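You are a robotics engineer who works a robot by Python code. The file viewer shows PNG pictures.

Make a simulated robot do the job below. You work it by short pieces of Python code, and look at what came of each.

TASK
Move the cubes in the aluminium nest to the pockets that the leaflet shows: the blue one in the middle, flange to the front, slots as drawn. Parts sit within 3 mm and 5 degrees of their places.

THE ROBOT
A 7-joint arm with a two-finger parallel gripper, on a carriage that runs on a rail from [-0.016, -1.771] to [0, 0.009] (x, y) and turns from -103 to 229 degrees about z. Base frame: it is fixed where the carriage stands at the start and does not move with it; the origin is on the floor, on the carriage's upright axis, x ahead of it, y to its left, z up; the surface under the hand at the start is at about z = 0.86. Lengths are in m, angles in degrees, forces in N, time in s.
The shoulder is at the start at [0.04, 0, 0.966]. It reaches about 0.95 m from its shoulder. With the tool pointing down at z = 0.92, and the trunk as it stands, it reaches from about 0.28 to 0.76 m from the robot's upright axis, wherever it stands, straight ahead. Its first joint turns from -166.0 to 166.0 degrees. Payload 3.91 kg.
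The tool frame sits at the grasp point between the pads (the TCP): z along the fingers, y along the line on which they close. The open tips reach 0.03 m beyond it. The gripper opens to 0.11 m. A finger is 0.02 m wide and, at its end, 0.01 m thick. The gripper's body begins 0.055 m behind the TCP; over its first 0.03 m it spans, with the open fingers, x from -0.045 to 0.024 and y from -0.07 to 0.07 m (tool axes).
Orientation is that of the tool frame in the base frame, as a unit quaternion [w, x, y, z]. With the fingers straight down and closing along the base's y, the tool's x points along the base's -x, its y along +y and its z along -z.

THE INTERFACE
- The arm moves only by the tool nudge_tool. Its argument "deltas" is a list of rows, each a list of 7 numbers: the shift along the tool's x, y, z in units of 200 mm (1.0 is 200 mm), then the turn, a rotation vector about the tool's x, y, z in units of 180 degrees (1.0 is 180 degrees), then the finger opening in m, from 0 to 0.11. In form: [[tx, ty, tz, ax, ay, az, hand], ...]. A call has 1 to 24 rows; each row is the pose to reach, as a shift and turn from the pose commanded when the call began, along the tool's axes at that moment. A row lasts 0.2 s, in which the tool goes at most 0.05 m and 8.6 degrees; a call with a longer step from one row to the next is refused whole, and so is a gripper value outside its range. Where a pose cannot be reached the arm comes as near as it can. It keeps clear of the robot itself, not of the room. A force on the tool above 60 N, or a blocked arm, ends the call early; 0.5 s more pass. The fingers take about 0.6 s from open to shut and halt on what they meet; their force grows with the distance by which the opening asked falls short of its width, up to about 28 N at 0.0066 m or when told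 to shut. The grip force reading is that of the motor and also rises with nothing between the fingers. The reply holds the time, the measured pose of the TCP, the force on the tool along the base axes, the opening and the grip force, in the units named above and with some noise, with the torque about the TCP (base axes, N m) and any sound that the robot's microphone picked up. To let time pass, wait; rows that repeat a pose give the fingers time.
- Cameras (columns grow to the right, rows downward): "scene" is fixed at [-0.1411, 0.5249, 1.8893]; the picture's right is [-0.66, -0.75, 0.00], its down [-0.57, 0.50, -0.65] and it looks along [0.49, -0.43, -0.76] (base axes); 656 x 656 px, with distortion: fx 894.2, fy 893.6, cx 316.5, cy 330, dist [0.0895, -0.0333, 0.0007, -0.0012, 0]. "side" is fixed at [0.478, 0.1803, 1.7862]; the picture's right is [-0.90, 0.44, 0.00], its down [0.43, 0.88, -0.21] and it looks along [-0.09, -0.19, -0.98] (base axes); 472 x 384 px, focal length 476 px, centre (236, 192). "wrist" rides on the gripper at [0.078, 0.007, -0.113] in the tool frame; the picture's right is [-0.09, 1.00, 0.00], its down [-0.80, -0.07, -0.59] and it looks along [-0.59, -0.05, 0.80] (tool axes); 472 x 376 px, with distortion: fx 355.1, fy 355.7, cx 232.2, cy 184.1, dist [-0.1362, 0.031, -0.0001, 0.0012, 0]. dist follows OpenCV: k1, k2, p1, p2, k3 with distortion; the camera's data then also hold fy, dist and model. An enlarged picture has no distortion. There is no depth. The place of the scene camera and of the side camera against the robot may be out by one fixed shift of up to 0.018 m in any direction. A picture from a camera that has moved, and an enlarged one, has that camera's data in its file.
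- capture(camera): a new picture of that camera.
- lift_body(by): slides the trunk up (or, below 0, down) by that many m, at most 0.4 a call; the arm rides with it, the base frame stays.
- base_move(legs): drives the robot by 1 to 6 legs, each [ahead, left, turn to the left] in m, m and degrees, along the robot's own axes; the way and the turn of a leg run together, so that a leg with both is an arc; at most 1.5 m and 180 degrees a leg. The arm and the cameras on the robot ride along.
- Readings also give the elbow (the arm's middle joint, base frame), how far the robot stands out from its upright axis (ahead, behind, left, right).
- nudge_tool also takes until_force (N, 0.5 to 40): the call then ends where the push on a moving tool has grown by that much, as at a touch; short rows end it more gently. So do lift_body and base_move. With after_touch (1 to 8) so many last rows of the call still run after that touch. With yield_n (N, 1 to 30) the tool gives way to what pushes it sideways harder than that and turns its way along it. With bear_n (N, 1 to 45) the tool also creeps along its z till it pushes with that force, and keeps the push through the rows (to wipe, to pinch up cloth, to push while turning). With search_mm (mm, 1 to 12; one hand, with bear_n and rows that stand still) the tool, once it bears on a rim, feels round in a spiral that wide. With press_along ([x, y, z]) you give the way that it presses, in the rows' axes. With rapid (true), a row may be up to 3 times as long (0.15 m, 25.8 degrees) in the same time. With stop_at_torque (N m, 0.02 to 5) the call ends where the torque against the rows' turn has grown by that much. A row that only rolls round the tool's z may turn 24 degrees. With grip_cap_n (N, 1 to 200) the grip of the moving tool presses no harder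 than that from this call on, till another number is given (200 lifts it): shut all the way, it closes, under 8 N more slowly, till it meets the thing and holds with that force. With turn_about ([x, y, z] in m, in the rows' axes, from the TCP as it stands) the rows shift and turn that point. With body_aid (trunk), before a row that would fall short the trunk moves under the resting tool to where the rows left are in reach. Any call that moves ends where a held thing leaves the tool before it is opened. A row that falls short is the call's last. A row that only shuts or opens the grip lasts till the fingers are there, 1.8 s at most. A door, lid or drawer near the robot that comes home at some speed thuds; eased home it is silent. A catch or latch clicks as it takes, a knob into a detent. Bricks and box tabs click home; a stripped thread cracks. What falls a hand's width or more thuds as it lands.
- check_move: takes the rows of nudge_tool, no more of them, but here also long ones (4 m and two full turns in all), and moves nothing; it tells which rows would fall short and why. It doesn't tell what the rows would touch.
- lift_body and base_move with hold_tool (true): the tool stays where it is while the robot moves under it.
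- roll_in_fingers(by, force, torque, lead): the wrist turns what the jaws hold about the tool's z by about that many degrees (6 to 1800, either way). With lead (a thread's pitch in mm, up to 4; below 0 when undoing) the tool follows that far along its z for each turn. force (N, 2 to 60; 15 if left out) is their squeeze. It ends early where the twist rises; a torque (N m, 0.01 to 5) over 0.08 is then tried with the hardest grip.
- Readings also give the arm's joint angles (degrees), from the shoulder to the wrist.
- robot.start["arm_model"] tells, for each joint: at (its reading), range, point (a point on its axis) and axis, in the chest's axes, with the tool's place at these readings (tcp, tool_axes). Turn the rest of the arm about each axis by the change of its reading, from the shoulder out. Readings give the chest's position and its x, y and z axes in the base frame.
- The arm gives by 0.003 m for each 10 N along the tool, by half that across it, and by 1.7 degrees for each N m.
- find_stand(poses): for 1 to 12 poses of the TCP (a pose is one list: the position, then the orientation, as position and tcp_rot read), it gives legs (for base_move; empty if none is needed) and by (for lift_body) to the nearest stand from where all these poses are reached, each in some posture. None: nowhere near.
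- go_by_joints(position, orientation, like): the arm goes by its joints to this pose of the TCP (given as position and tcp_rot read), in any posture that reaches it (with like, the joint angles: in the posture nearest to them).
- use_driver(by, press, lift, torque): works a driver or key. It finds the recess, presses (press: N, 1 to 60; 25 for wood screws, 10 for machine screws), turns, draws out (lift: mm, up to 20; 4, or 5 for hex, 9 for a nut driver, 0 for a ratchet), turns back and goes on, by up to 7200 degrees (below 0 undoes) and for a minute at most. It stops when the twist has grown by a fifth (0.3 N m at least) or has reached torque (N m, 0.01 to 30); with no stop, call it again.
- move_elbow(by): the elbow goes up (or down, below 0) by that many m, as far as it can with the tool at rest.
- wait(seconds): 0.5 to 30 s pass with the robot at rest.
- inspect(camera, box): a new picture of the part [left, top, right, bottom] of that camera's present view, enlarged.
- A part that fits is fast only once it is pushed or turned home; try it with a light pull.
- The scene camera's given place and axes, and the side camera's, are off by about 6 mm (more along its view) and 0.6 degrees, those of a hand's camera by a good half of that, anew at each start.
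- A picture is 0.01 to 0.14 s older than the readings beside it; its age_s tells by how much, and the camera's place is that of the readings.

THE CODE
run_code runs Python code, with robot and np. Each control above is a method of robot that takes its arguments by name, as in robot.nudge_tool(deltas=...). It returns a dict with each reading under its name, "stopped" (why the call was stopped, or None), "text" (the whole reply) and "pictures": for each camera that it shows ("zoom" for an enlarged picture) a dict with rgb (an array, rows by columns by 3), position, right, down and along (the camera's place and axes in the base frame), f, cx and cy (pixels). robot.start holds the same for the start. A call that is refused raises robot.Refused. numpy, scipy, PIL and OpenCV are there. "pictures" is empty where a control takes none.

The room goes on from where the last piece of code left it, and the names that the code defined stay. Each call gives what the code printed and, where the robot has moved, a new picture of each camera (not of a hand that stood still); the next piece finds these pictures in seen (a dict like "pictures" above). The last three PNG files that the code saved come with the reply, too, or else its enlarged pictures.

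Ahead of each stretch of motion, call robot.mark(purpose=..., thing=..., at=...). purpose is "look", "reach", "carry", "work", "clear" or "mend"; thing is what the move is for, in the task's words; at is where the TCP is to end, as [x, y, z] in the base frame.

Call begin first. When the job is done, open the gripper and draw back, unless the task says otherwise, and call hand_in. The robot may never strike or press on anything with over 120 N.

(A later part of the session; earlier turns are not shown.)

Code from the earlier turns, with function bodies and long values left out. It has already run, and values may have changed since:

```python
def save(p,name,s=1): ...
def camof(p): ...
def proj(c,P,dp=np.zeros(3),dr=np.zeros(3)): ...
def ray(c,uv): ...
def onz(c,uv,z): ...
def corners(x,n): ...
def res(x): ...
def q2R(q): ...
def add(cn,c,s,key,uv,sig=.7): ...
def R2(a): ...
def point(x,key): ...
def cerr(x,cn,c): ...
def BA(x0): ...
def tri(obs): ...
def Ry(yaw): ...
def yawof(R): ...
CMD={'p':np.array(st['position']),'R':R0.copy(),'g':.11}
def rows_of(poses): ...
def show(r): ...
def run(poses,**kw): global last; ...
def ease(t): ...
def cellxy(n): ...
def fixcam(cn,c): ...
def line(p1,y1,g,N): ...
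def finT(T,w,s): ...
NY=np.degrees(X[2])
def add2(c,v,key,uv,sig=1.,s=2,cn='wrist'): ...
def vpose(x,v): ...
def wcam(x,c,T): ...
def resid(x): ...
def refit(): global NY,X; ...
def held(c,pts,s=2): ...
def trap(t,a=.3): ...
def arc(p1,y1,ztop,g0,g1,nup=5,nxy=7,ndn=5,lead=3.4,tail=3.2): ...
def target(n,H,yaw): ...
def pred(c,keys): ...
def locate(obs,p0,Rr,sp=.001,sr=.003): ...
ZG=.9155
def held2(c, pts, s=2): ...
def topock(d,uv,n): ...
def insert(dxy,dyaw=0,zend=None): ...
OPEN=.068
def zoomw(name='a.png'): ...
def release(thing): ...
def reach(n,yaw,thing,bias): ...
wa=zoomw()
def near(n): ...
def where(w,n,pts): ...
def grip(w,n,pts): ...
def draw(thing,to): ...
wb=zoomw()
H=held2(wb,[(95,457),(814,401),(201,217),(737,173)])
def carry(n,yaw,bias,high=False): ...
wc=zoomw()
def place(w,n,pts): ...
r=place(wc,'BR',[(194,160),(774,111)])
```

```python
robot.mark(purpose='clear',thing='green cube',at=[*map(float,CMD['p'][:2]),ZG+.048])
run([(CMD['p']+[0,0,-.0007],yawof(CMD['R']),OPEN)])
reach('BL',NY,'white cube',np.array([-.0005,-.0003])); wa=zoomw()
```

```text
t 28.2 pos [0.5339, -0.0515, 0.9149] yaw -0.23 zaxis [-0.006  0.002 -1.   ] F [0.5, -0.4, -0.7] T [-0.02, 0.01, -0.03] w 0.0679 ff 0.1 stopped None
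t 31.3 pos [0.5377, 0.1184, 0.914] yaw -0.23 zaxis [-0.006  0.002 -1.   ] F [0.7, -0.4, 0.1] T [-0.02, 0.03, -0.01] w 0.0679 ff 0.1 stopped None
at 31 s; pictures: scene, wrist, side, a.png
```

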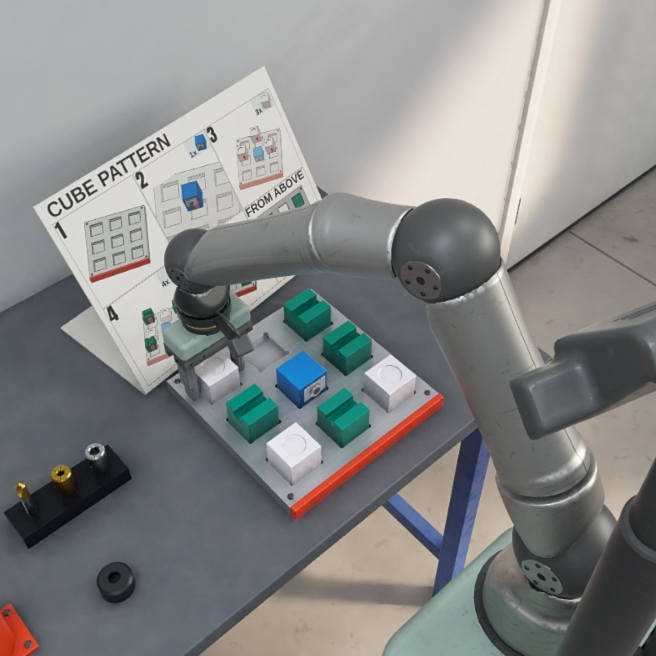

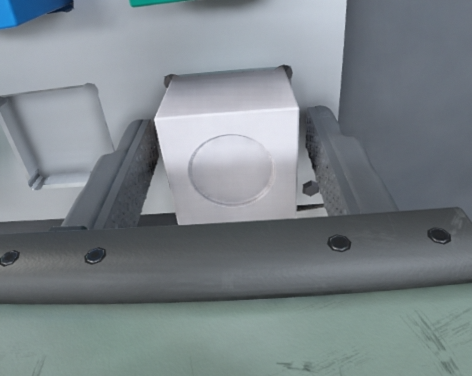

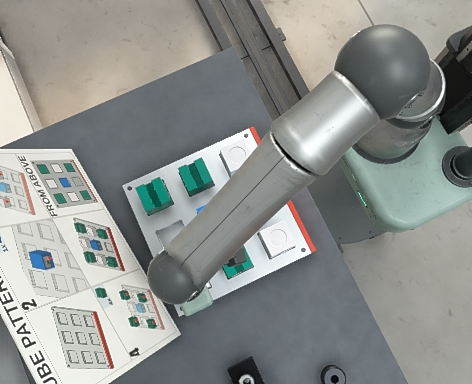

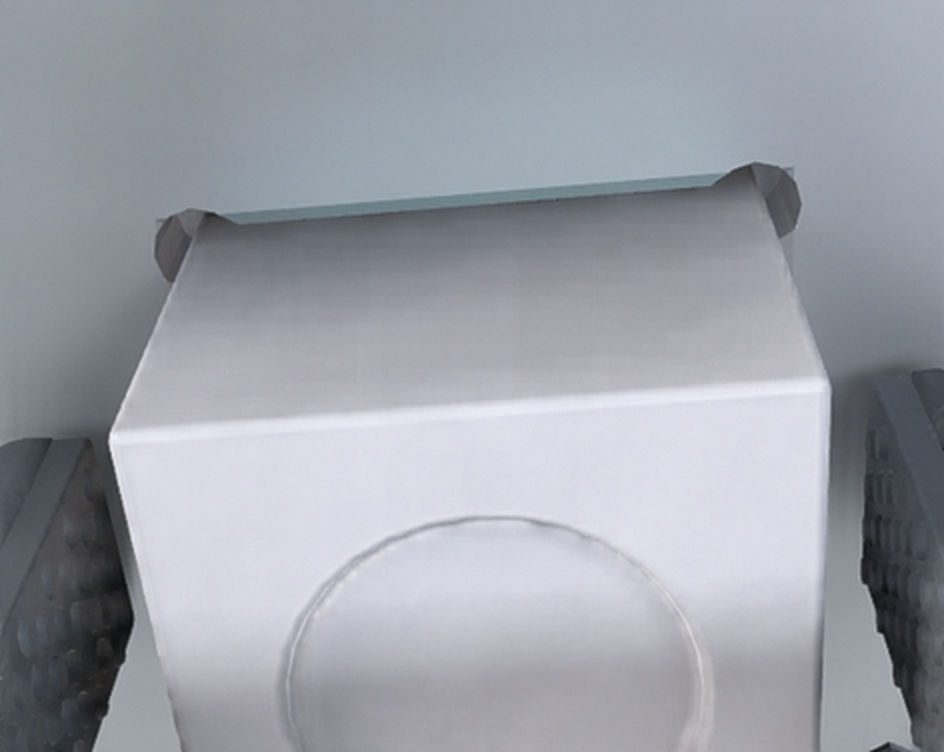

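```python
def take(w,n,pp,tp,thing,to,yaw,bias,high=False):
    global H
    H=held2(w,tp); H[1]=.0001; H[3:]=0
    r=grip(w,n,pp)
    assert np.abs(r['contact_force'][:2]).max()<3.5 and .046<r['gripper_width']<.053
    r=draw(thing,to)
    assert not r['stopped'] and r['contact_force'][2]>-4
    return carry(to,yaw,np.array(bias),high)
take(wa,'BL',[(155,219),(794,166)],[(108,438),(831,381)],'white cube','BC',NY-.1,[0,-.0011]); wc=zoomw()
```

```text
cube top in hand (mm, deg) [-0.3922  1.2739  2.9552] [-0.0466  0.      0.1003] 0.4377410606041247
cmd [0.5394 0.1186 0.9155]
located [0.5386 0.1172 0.9153] yaw -0.52 [-0.0001  0.     -1.    ] res 0.6940396925540215
off [0.2569 1.0881] corr [0.0096 1.0902]
t 32.1 pos [0.5361, 0.119, 0.9154] yaw -0.23 zaxis [-0.006  0.    -1.   ] F [0.4, 0.5, 0.5] T [0.03, -0.02, 0.01] w 0.0496 ff 28.0 stopped None
t 33.5 pos [0.5353, 0.1198, 0.9331] yaw -0.23 zaxis [-0.006  0.    -1.   ] F [-0.6, -0.6, -1.3] T [0.03, 0.02, -0.02] w 0.0496 ff 27.9 stopped None
t 35.4 pos [0.5365, 0.0331, 0.9335] yaw -0.23 zaxis [-0.006  0.    -1.   ] F [0.6, -0.3, -1.8] T [-0.03, -0.02, 0.04] w 0.0496 ff 28.1 stopped None
at 35 s; pictures: scene, wrist, side, a.png
```

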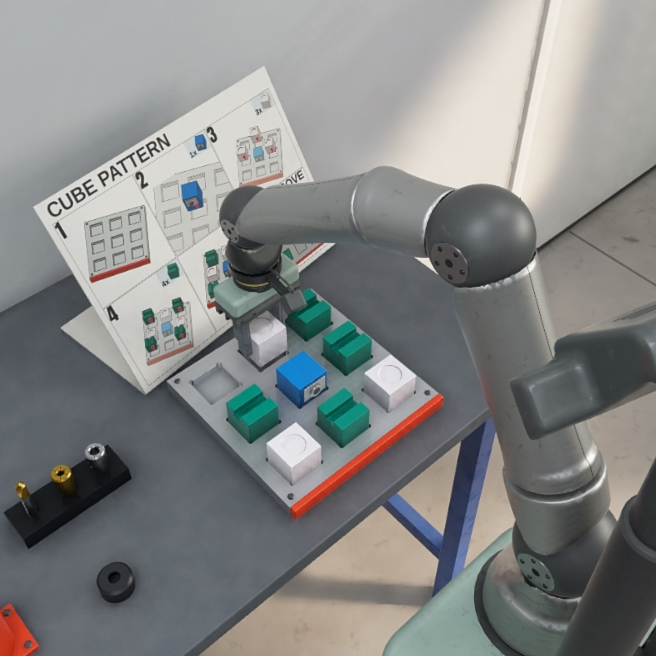

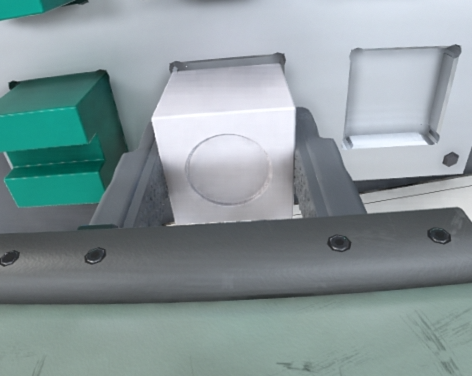

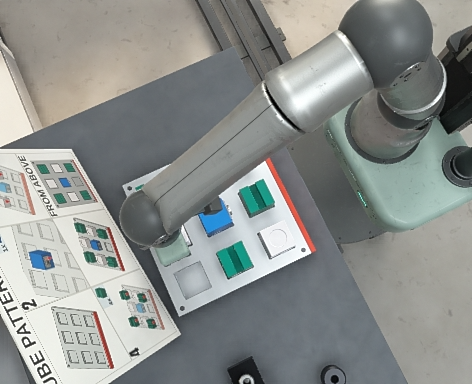

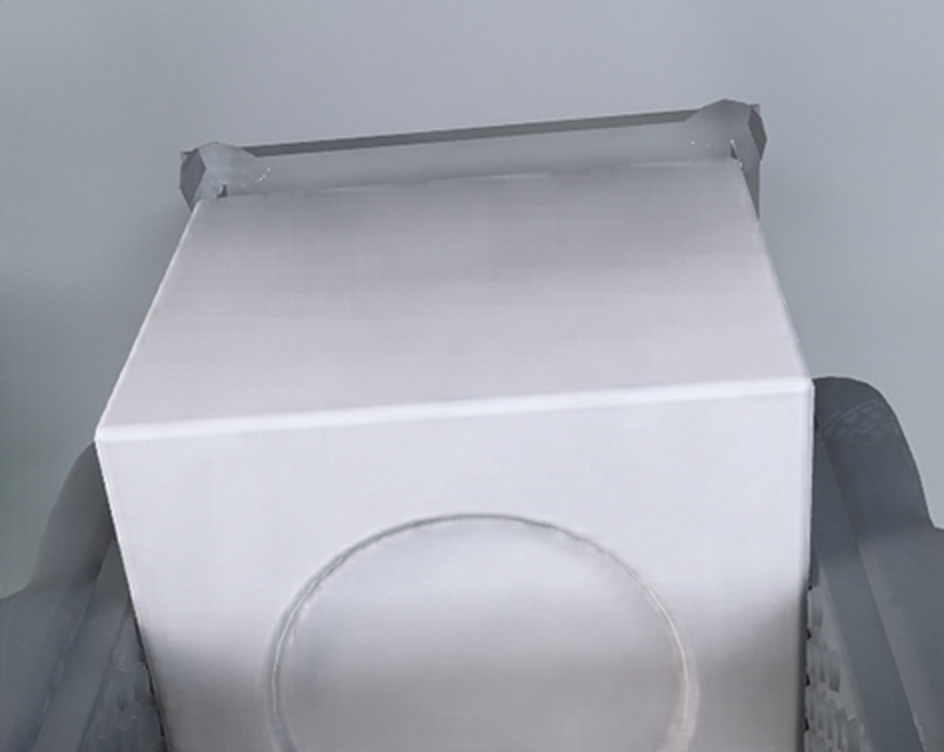

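```python
def place(w,n,pts):
    p,R=where(w,n,pts); e=target(n,H,yawof(R))-p[:2]; print('corr',e*1e3)
    assert np.abs(e).max()<.004
    r=insert(e*.8,zend=ZG-.0007)
    assert not r['stopped'] and r['position'][2]<.9165 and r['contact_force'][2]<6
    return r
H=held2(wc,[(93,437),(815,381),(200,201),(737,157)])
r=place(wc,'BC',[(180,152),(761,103)]); wd=zoomw('b.png')
release('white cube'); reach('ML',NY,'green cube',np.array([-.0004,-.0013])); wa=zoomw()
```

```text
cube top in hand (mm, deg) [-0.2261  0.1837  2.5949] [-0.0021 -0.3065  0.0465] 1.3375156724464592
cmd [0.5385 0.0338 0.9335]
located [0.5379 0.0323 0.9334] yaw -0.58 [-0.0002 -0.0002 -1.    ] res 0.8628792138393478
corr [0.2104 0.2557]
t 37.1 pos [0.5371, 0.033, 0.9147] yaw -0.23 zaxis [-0.006  0.    -1.   ] F [-0.2, 1.2, 0.3] T [0.02, -0.02, -0.01] w 0.0496 ff 27.8 stopped None
t 37.7 pos [0.5369, 0.033, 0.9147] yaw -0.23 zaxis [-0.006  0.    -1.   ] F [-0.8, -0.1, 0.6] T [-0.02, -0.01, 0.01] w 0.0677 ff 0.0 stopped None
t 40.6 pos [0.452, 0.1195, 0.914] yaw -0.23 zaxis [-0.006  0.    -1.   ] F [0.3, 0.4, -0.4] T [-0.01, -0.02, 0.0] w 0.0677 ff 0.0 stopped None
at 41 s; pictures: scene, wrist, side, b.png, a.png
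```

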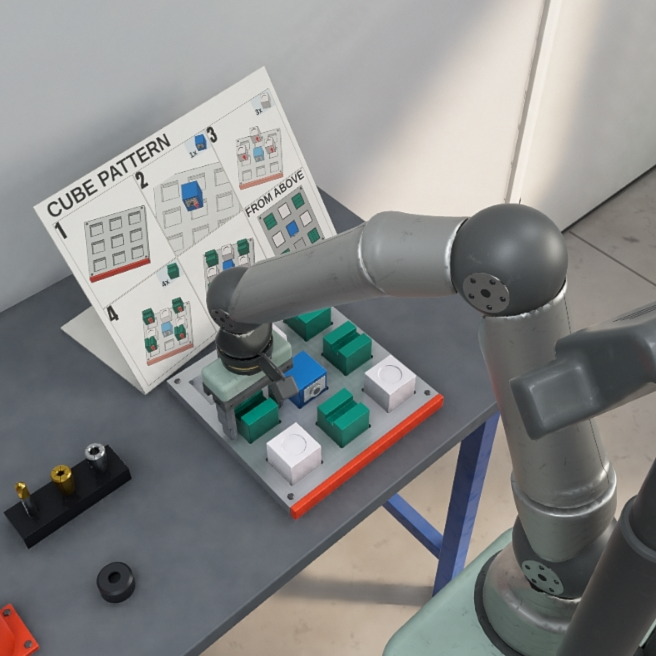

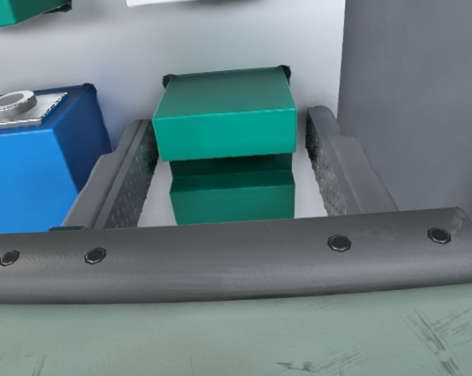

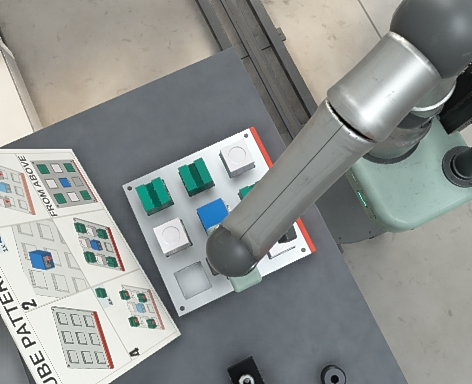

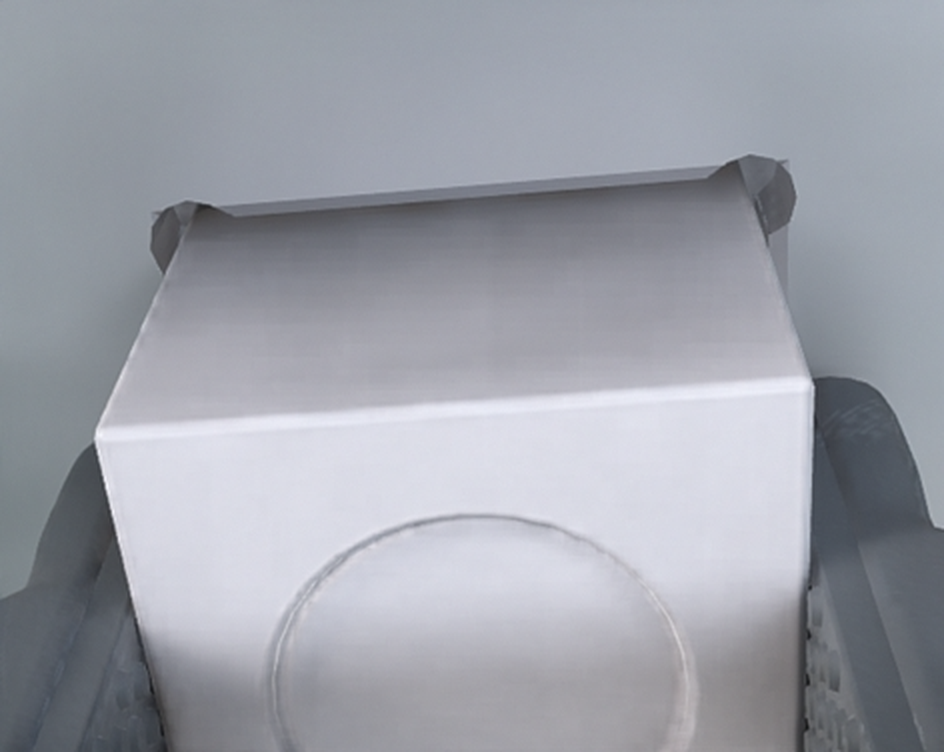

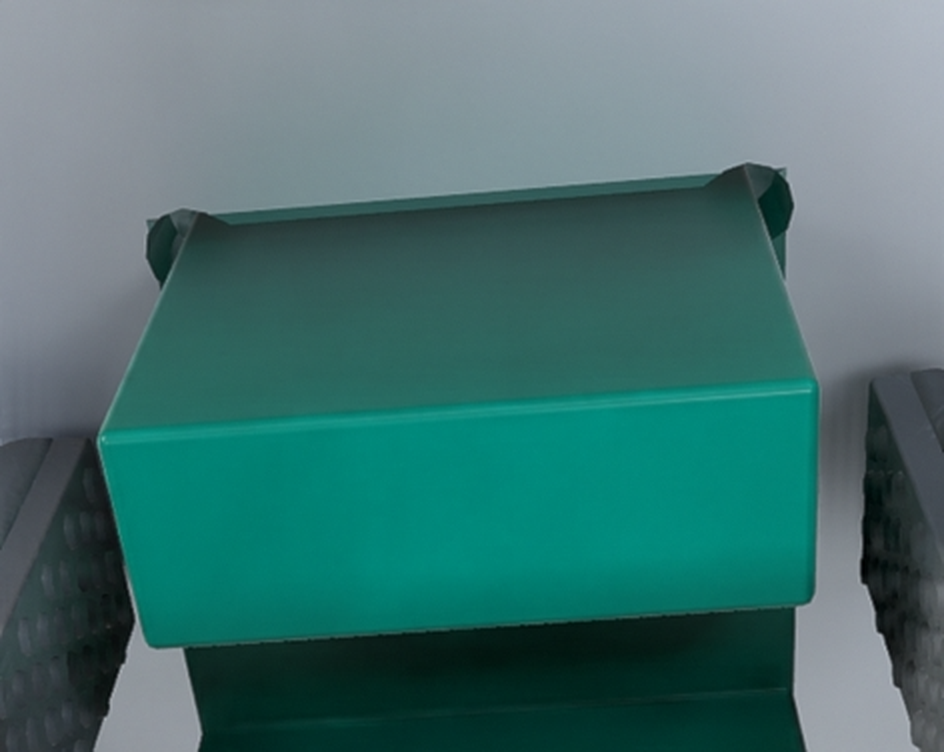

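```python
take(wa,'ML',[(146,220),(786,167)],[(97,437),(818,381)],'green cube','BL',NY-.05,[-.0006,-.0013]); wc=zoomw()
```

```text
cube top in hand (mm, deg) [-0.3615  0.4372  2.6692] [-0.0315  0.      0.0681] 0.29701828109917267
cmd [0.4538 0.1203 0.9155]
located [0.4532 0.1186 0.9151] yaw -0.52 [-0.0001  0.     -1.    ] res 0.8378141438600707
off [0.2019 0.3756] corr [0.0033 0.3774]
t 41.6 pos [0.4522, 0.1194, 0.9143] yaw -0.23 zaxis [-0.006  0.    -1.   ] F [0.2, -0.5, 0.3] T [-0.01, 0.01, 0.0] w 0.0498 ff 28.3 stopped None
t 43.1 pos [0.451, 0.1199, 0.9302] yaw -0.23 zaxis [-0.006  0.    -1.   ] F [0.1, 0.1, -0.2] T [0.01, 0.02, 0.02] w 0.0498 ff 28.3 stopped None
t 45.2 pos [0.5392, 0.1197, 0.9333] yaw -0.23 zaxis [-0.006  0.    -1.   ] F [0.9, 0.3, -1.8] T [0.02, 0.02, 0.01] w 0.0498 ff 27.8 stopped None
at 45 s; pictures: scene, wrist, side, a.png
```

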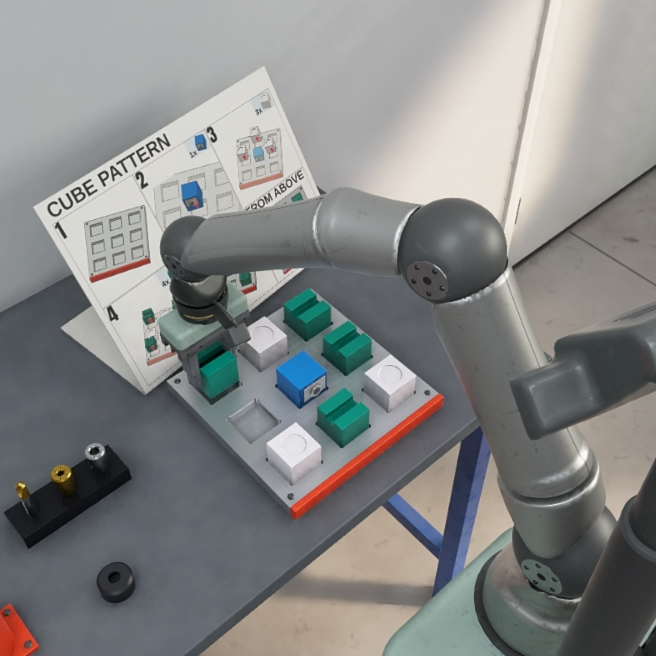

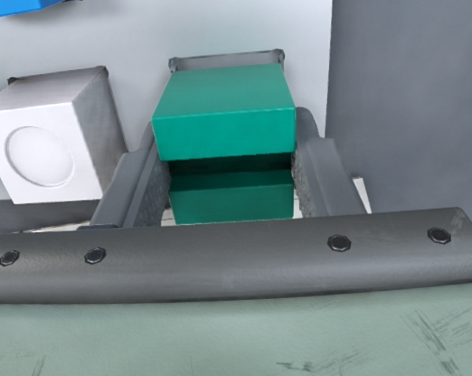

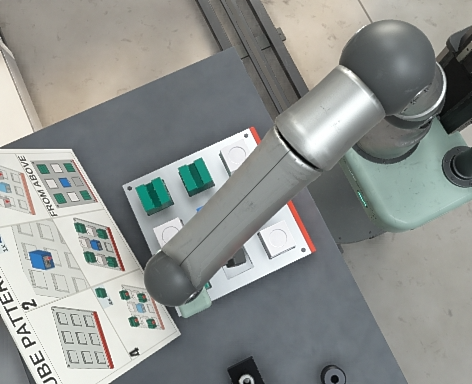

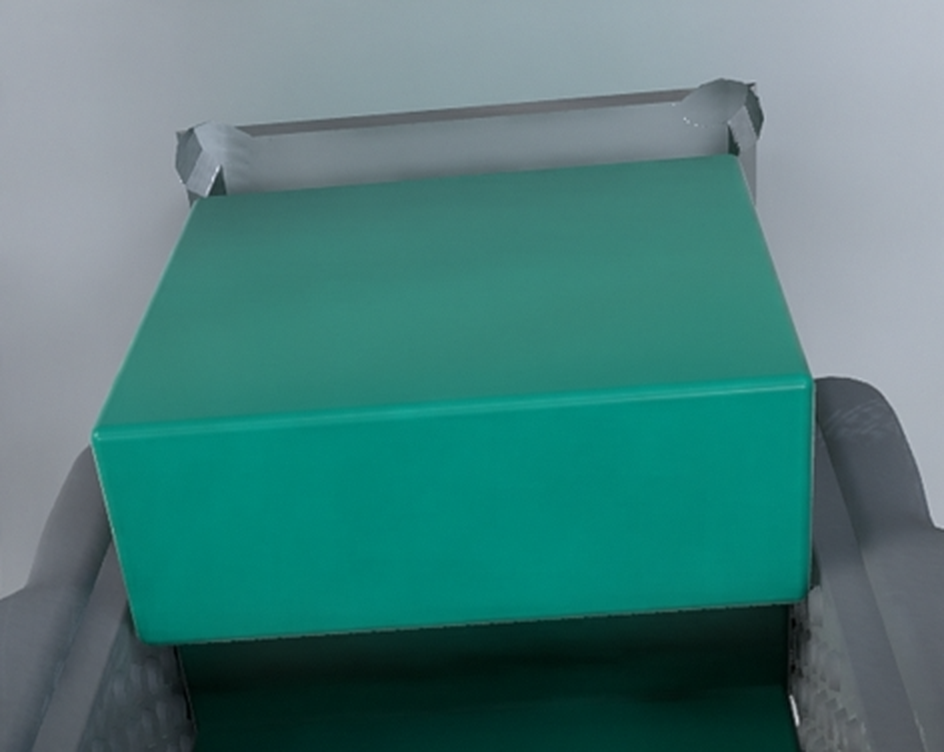

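```python
H=held2(wc,[(91,433),(814,377),(199,198),(737,154)])
r=place(wc,'BL',[(176,132),(756,82)]); wd=zoomw('b.png')
release('green cube'); reach('FL',NY,'white cube',np.array([-.0006,-.0015])); wa=zoomw()
```

```text
cube top in hand (mm, deg) [-0.5325  0.1178  2.628 ] [ 0.0349 -0.3268  0.0467] 1.4257669189840276
cmd [0.5398 0.1195 0.9335]
located [0.5403 0.1181 0.9342] yaw -0.56 [-0.0003 -0.0001 -1.    ] res 2.0639101321170323
corr [-1.1365  0.0237]
t 46.9 pos [0.5372, 0.1186, 0.9138] yaw -0.23 zaxis [-0.006  0.    -1.   ] F [0.5, 0.4, 0.1] T [0.0, 0.01, 0.03] w 0.0498 ff 28.3 stopped None
t 47.5 pos [0.5372, 0.1185, 0.9138] yaw -0.23 zaxis [-0.006  0.    -1.   ] F [0.5, 0.9, -0.7] T [-0.01, 0.01, -0.02] w 0.0679 ff 0.1 stopped None
t 50.6 pos [0.3666, 0.1222, 0.9156] yaw -0.23 zaxis [-0.006  0.    -1.   ] F [0.0, 0.6, 0.2] T [-0.04, 0.0, -0.01] w 0.0679 ff 0.1 stopped None
at 51 s; pictures: scene, wrist, side, b.png, a.png
```

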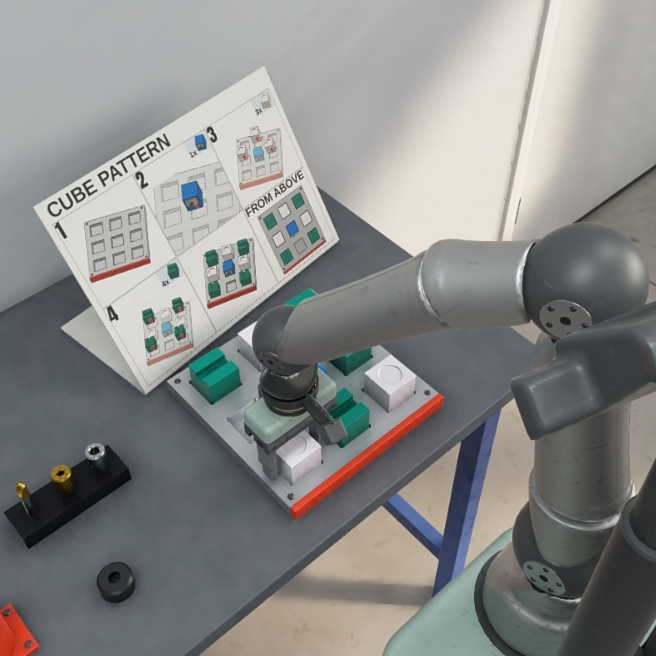

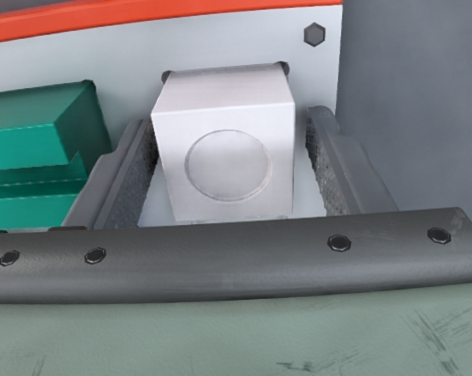

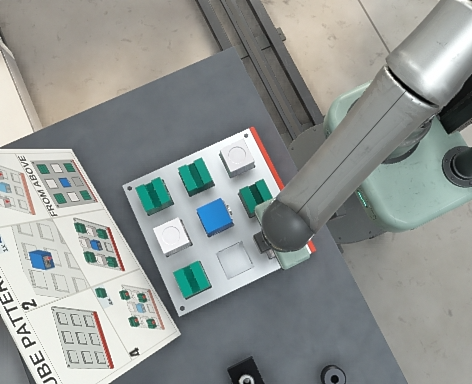

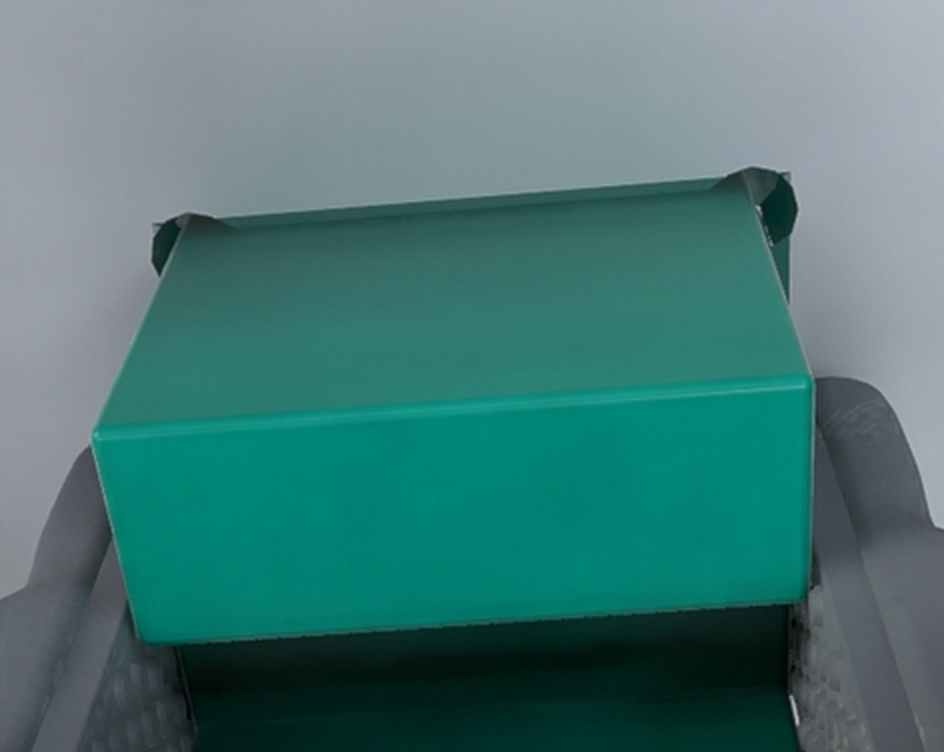

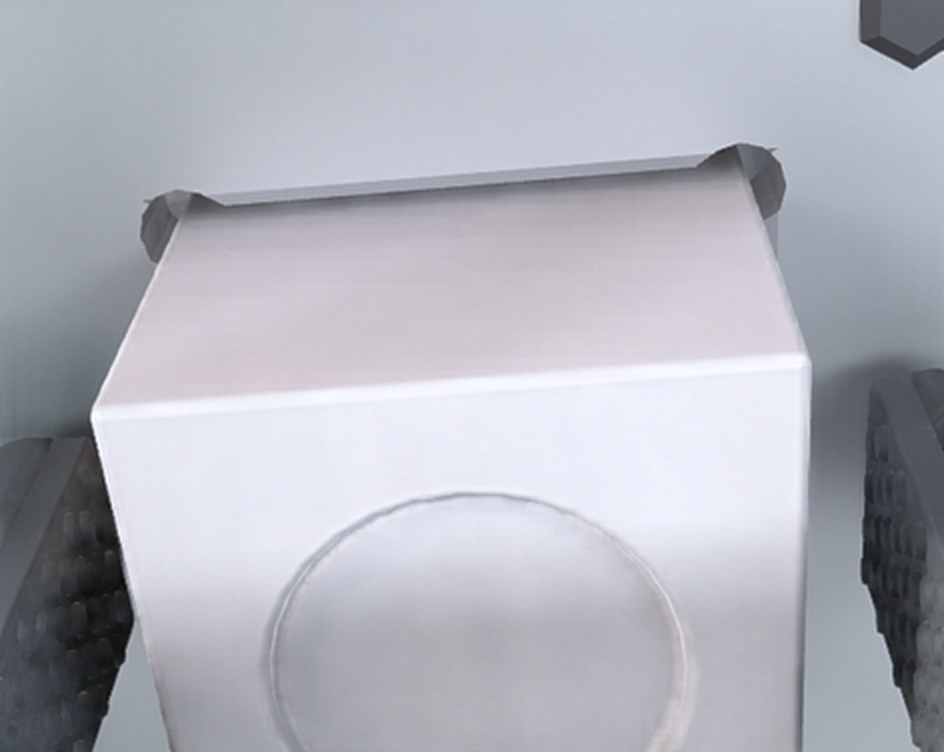

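```python
take(wa,'FL',[(140,201),(778,148)],[(90,413),(811,357)],'white cube','ML',NY-.05,[.0004,-.0016]); wc=zoomw()
```

```text
cube top in hand (mm, deg) [-1.7114  0.0614  1.7255] [-0.0214 -0.      0.0478] 0.2084495190387915
cmd [0.3685 0.1213 0.9155]
located [0.369  0.1199 0.916 ] yaw -0.51 [-0.0003 -0.0001 -1.    ] res 1.7569596897129443
off [-1.1229 -0.1069] corr [-0.001  -0.1167]
t 51.6 pos [0.3661, 0.1203, 0.9157] yaw -0.34 zaxis [-0.006  0.    -1.   ] F [0.5, 1.1, -0.4] T [0.03, 0.01, 0.03] w 0.0496 ff 27.9 stopped None
t 53.0 pos [0.3651, 0.122, 0.9326] yaw -0.23 zaxis [-0.006  0.    -1.   ] F [0.9, -1.0, -1.2] T [-0.03, -0.02, 0.01] w 0.0496 ff 28.4 stopped None
t 55.2 pos [0.453, 0.1226, 0.9326] yaw -0.23 zaxis [-0.006  0.    -1.   ] F [0.0, -0.3, -2.0] T [0.01, 0.02, 0.02] w 0.0496 ff 28.0 stopped None
at 55 s; pictures: scene, wrist, side, a.png
```

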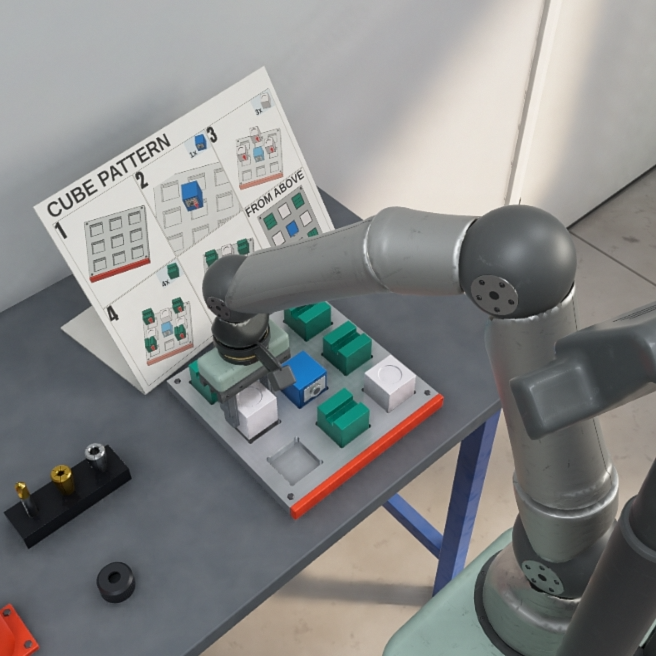

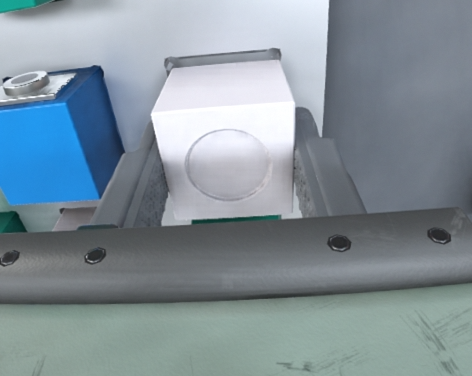

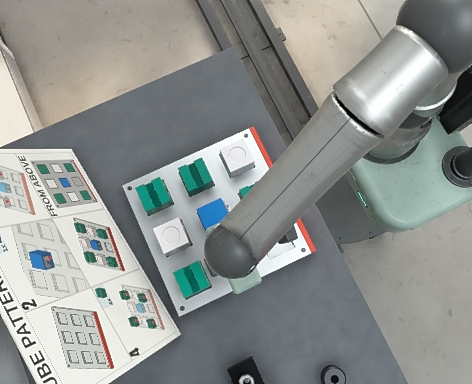

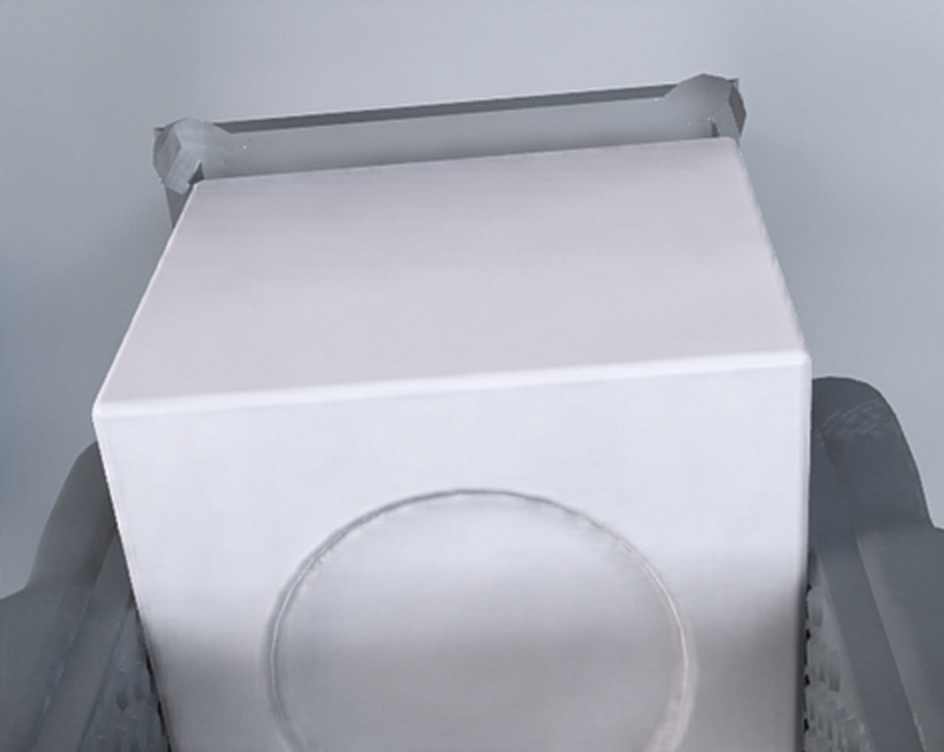

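```python
def place(w,n,pts):
    p,R=where(w,n,pts); e=target(n,H,yawof(R))-p[:2]; print('corr',e*1e3)
    assert np.abs(e).max()<.004
    r=insert(e*.9,zend=ZG-.0005+(.0027-H[2]))
    assert not r['stopped'] and r['position'][2]<.9175 and r['contact_force'][2]<6
    return r
H=held2(wc,[(91,411),(812,355),(197,182),(736,137)])
r=place(wc,'ML',[(153,128),(739,78)]); wd=zoomw('b.png')
release('white cube'); reach('MR',NY,'green cube',np.array([0,-.0013])); wa=zoomw()
```

```text
cube top in hand (mm, deg) [-1.6593  0.1238  1.5643] [-0.0055 -0.299   0.0426] 1.3047023775584448
cmd [0.4547 0.1205 0.9335]
located [0.4556 0.1206 0.9333] yaw -0.55 [-0.0001 -0.0001 -1.    ] res 0.7023773163156639
corr [-0.7813 -1.7095]
t 56.9 pos [0.4513, 0.1188, 0.9169] yaw -0.23 zaxis [-0.006  0.    -1.   ] F [-0.4, 0.6, -0.1] T [0.05, 0.0, -0.02] w 0.0496 ff 28.1 stopped None
t 57.4 pos [0.4514, 0.1186, 0.9146] yaw -0.34 zaxis [-0.006  0.    -1.   ] F [0.5, -0.2, 0.1] T [-0.03, 0.02, 0.0] w 0.0676 ff 0.0 stopped None
t 60.7 pos [0.4514, -0.05, 0.9161] yaw -0.23 zaxis [-0.006  0.    -1.   ] F [-0.2, 0.0, -0.9] T [0.02, 0.0, 0.0] w 0.0676 ff 0.2 stopped None
at 61 s; pictures: scene, wrist, side, b.png, a.png
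```

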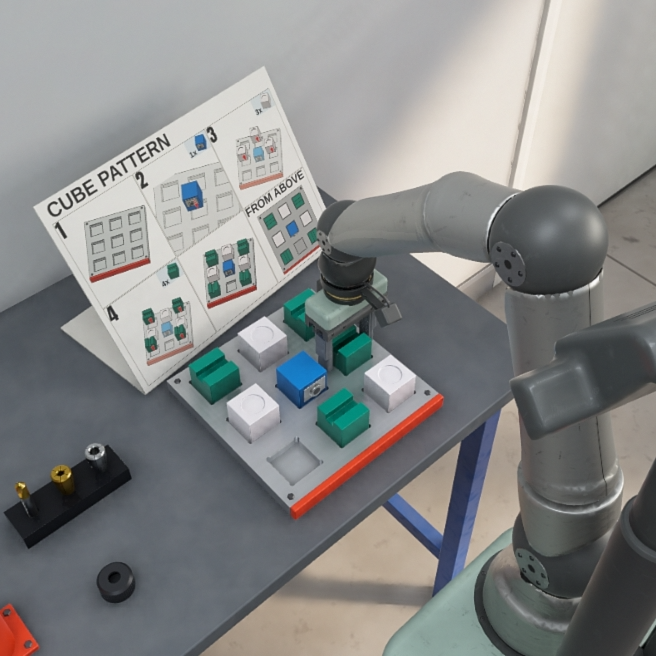

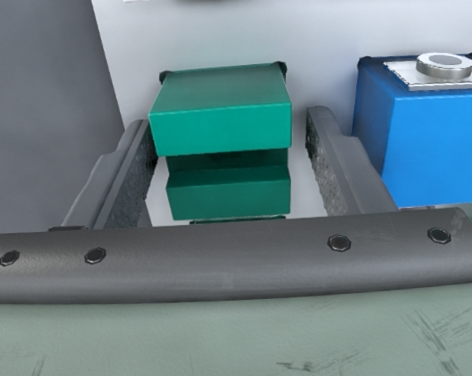

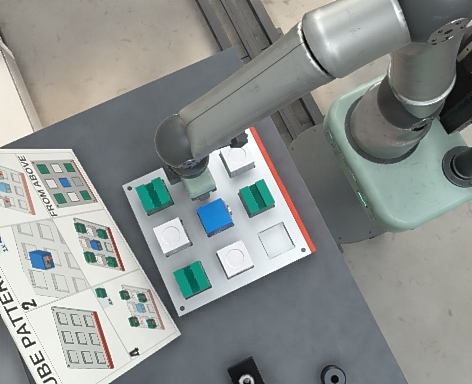

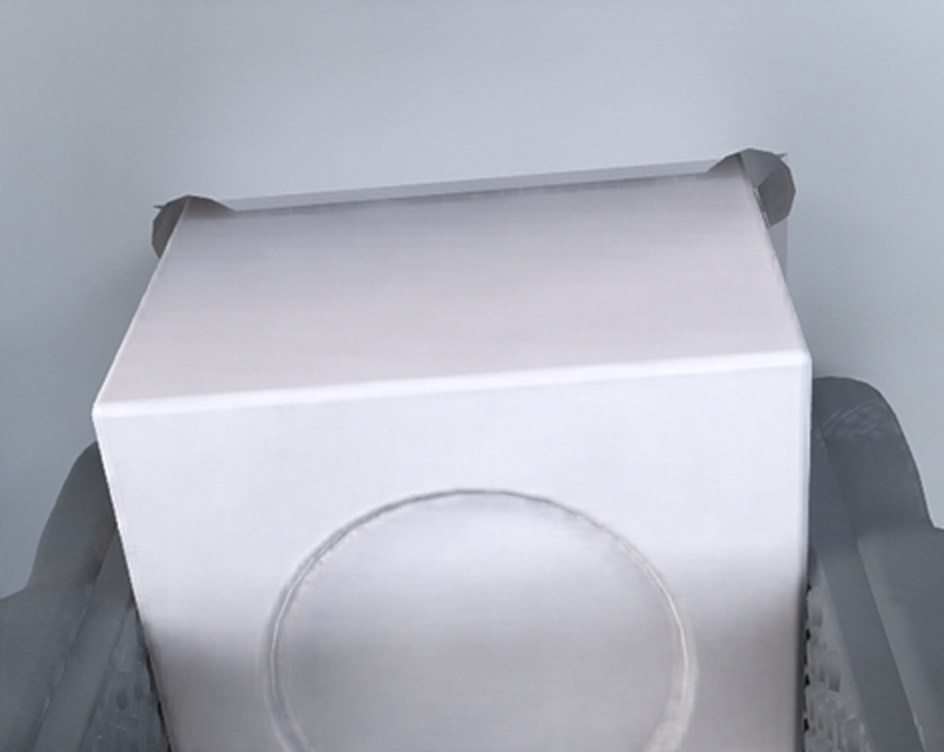

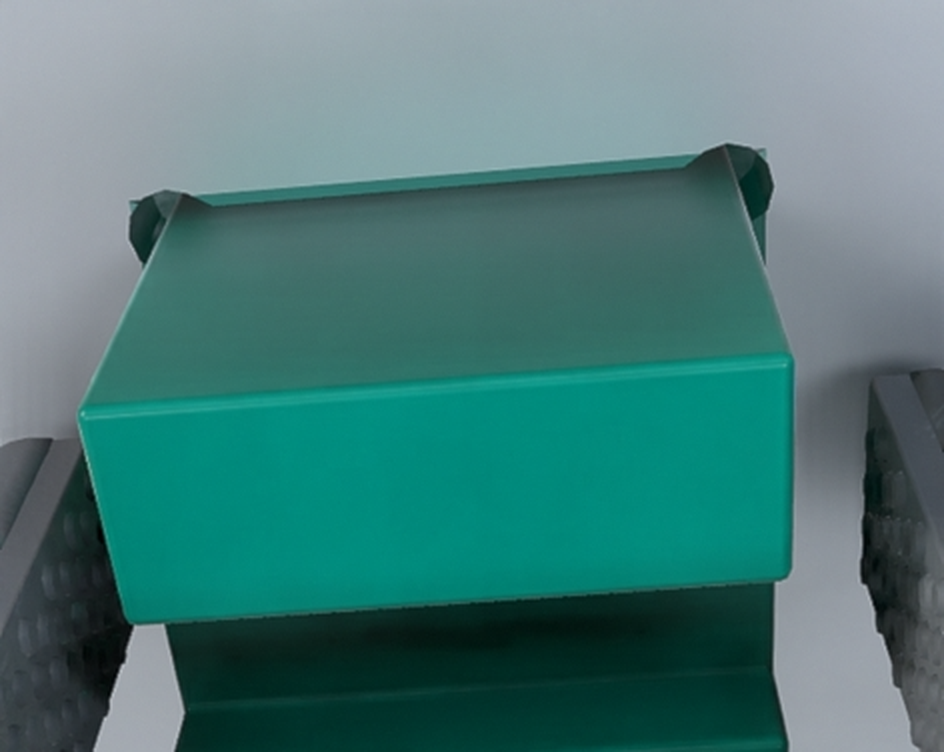

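```python
take(wa,'MR',[(129,202),(766,148)],[(77,412),(794,357)],'green cube','FL',NY-90.05,[.0004,-.0005],high=True); wc=zoomw()
```

```text
cube top in hand (mm, deg) [-1.5685 -1.0046  1.1402] [-0.0093  0.      0.0208] 0.09055987185577444
cmd [ 0.4519 -0.0507  0.9155]
located [ 0.453  -0.0509  0.9161] yaw -0.54 [-0.0003  0.0001 -1.    ] res 1.8876655871816923
off [-1.1388 -1.0614] corr [-0.0094 -1.0713]
t 61.4 pos [0.4508, -0.052, 0.9165] yaw -0.23 zaxis [-0.006  0.002 -1.   ] F [0.2, -0.2, 0.3] T [-0.02, -0.01, -0.01] w 0.0498 ff 27.4 stopped None
t 62.8 pos [0.4494, -0.0531, 0.9321] yaw -0.23 zaxis [-0.006  0.002 -1.   ] F [-0.2, 0.2, -0.4] T [0.02, -0.01, -0.02] w 0.0498 ff 28.4 stopped None
t 67.3 pos [0.3647, 0.1175, 0.9333] yaw -90.32 zaxis [-0.0042  0.0043 -1.    ] F [1.1, -0.7, -1.1] T [0.01, 0.01, 0.0] w 0.0498 ff 28.0 stopped None
at 67 s; pictures: scene, wrist, side, a.png
```

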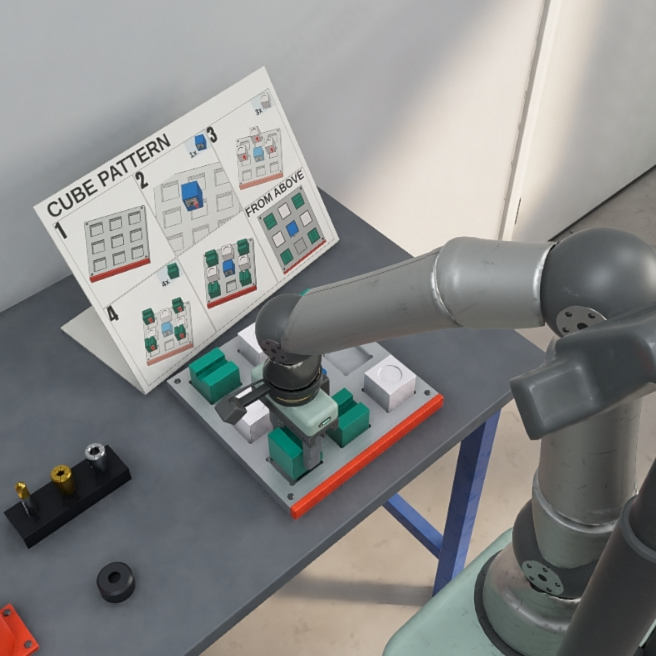

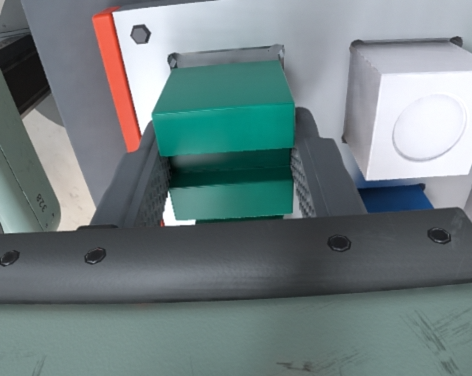

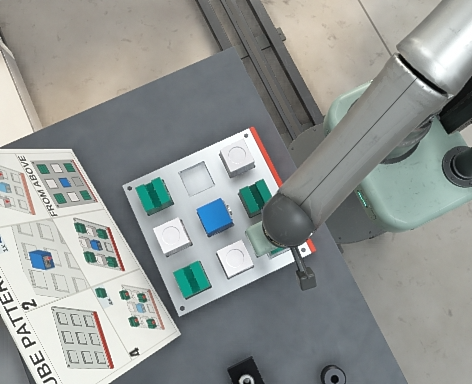

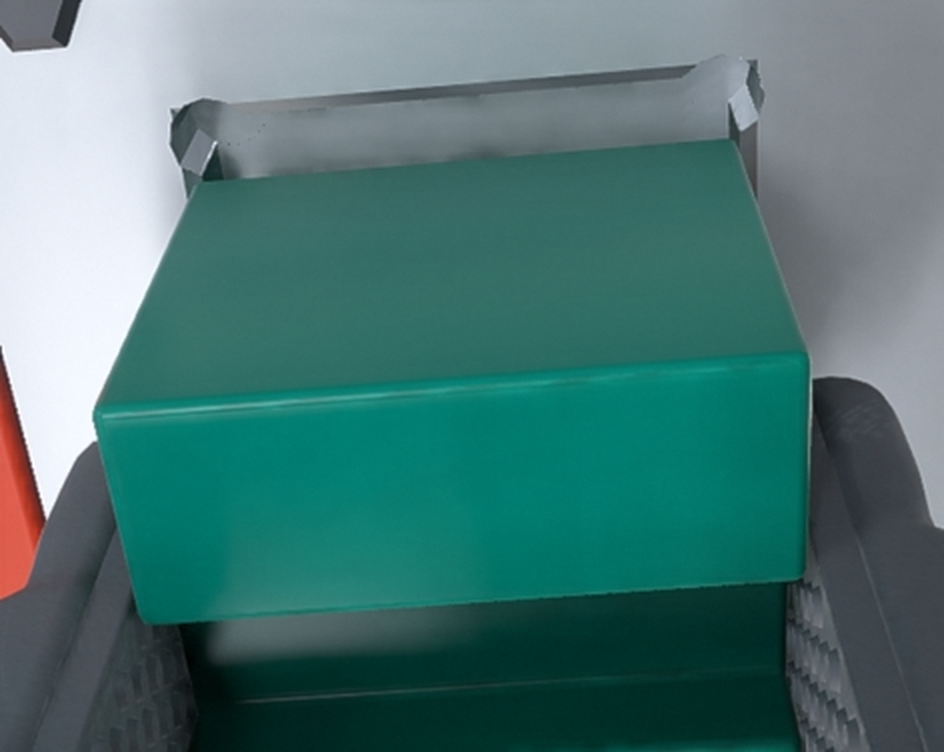

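```python
H=held2(wc,[(92,413),(811,355),(199,183),(735,138)])
r=place(wc,'FL',[(170,109),(757,60)]); wd=zoomw('b.png')
release('green cube'); reach('FR',NY-90,'white cube',np.array([.0005,-.0005])); wa=zoomw()
```

```text
cube top in hand (mm, deg) [-1.4346  0.1323  1.2037] [ 0.014  -0.2872  0.12  ] 1.253263586841243
cmd [0.3674 0.1187 0.9335]
located [0.3677 0.1162 0.9338] yaw -90.51 [-0.0002  0.0001 -1.    ] res 1.4811544771036909
corr [-0.0105  2.3332]
t 69.0 pos [0.3662, 0.1213, 0.9155] yaw -90.32 zaxis [-0.0042  0.0043 -1.    ] F [0.7, -0.2, -0.9] T [0.02, 0.0, 0.03] w 0.0498 ff 28.4 stopped None
t 69.5 pos [0.3662, 0.1213, 0.9155] yaw -90.32 zaxis [-0.0042  0.0043 -1.    ] F [-0.7, 0.3, 0.2] T [0.0, 0.01, 0.0] w 0.0678 ff 0.0 stopped None
t 72.7 pos [0.3652, -0.0512, 0.9145] yaw -90.32 zaxis [-0.0042  0.0043 -1.    ] F [0.8, 0.3, -0.7] T [-0.03, 0.01, 0.01] w 0.0678 ff 0.1 stopped None
at 73 s; pictures: scene, wrist, side, b.png, a.png
```

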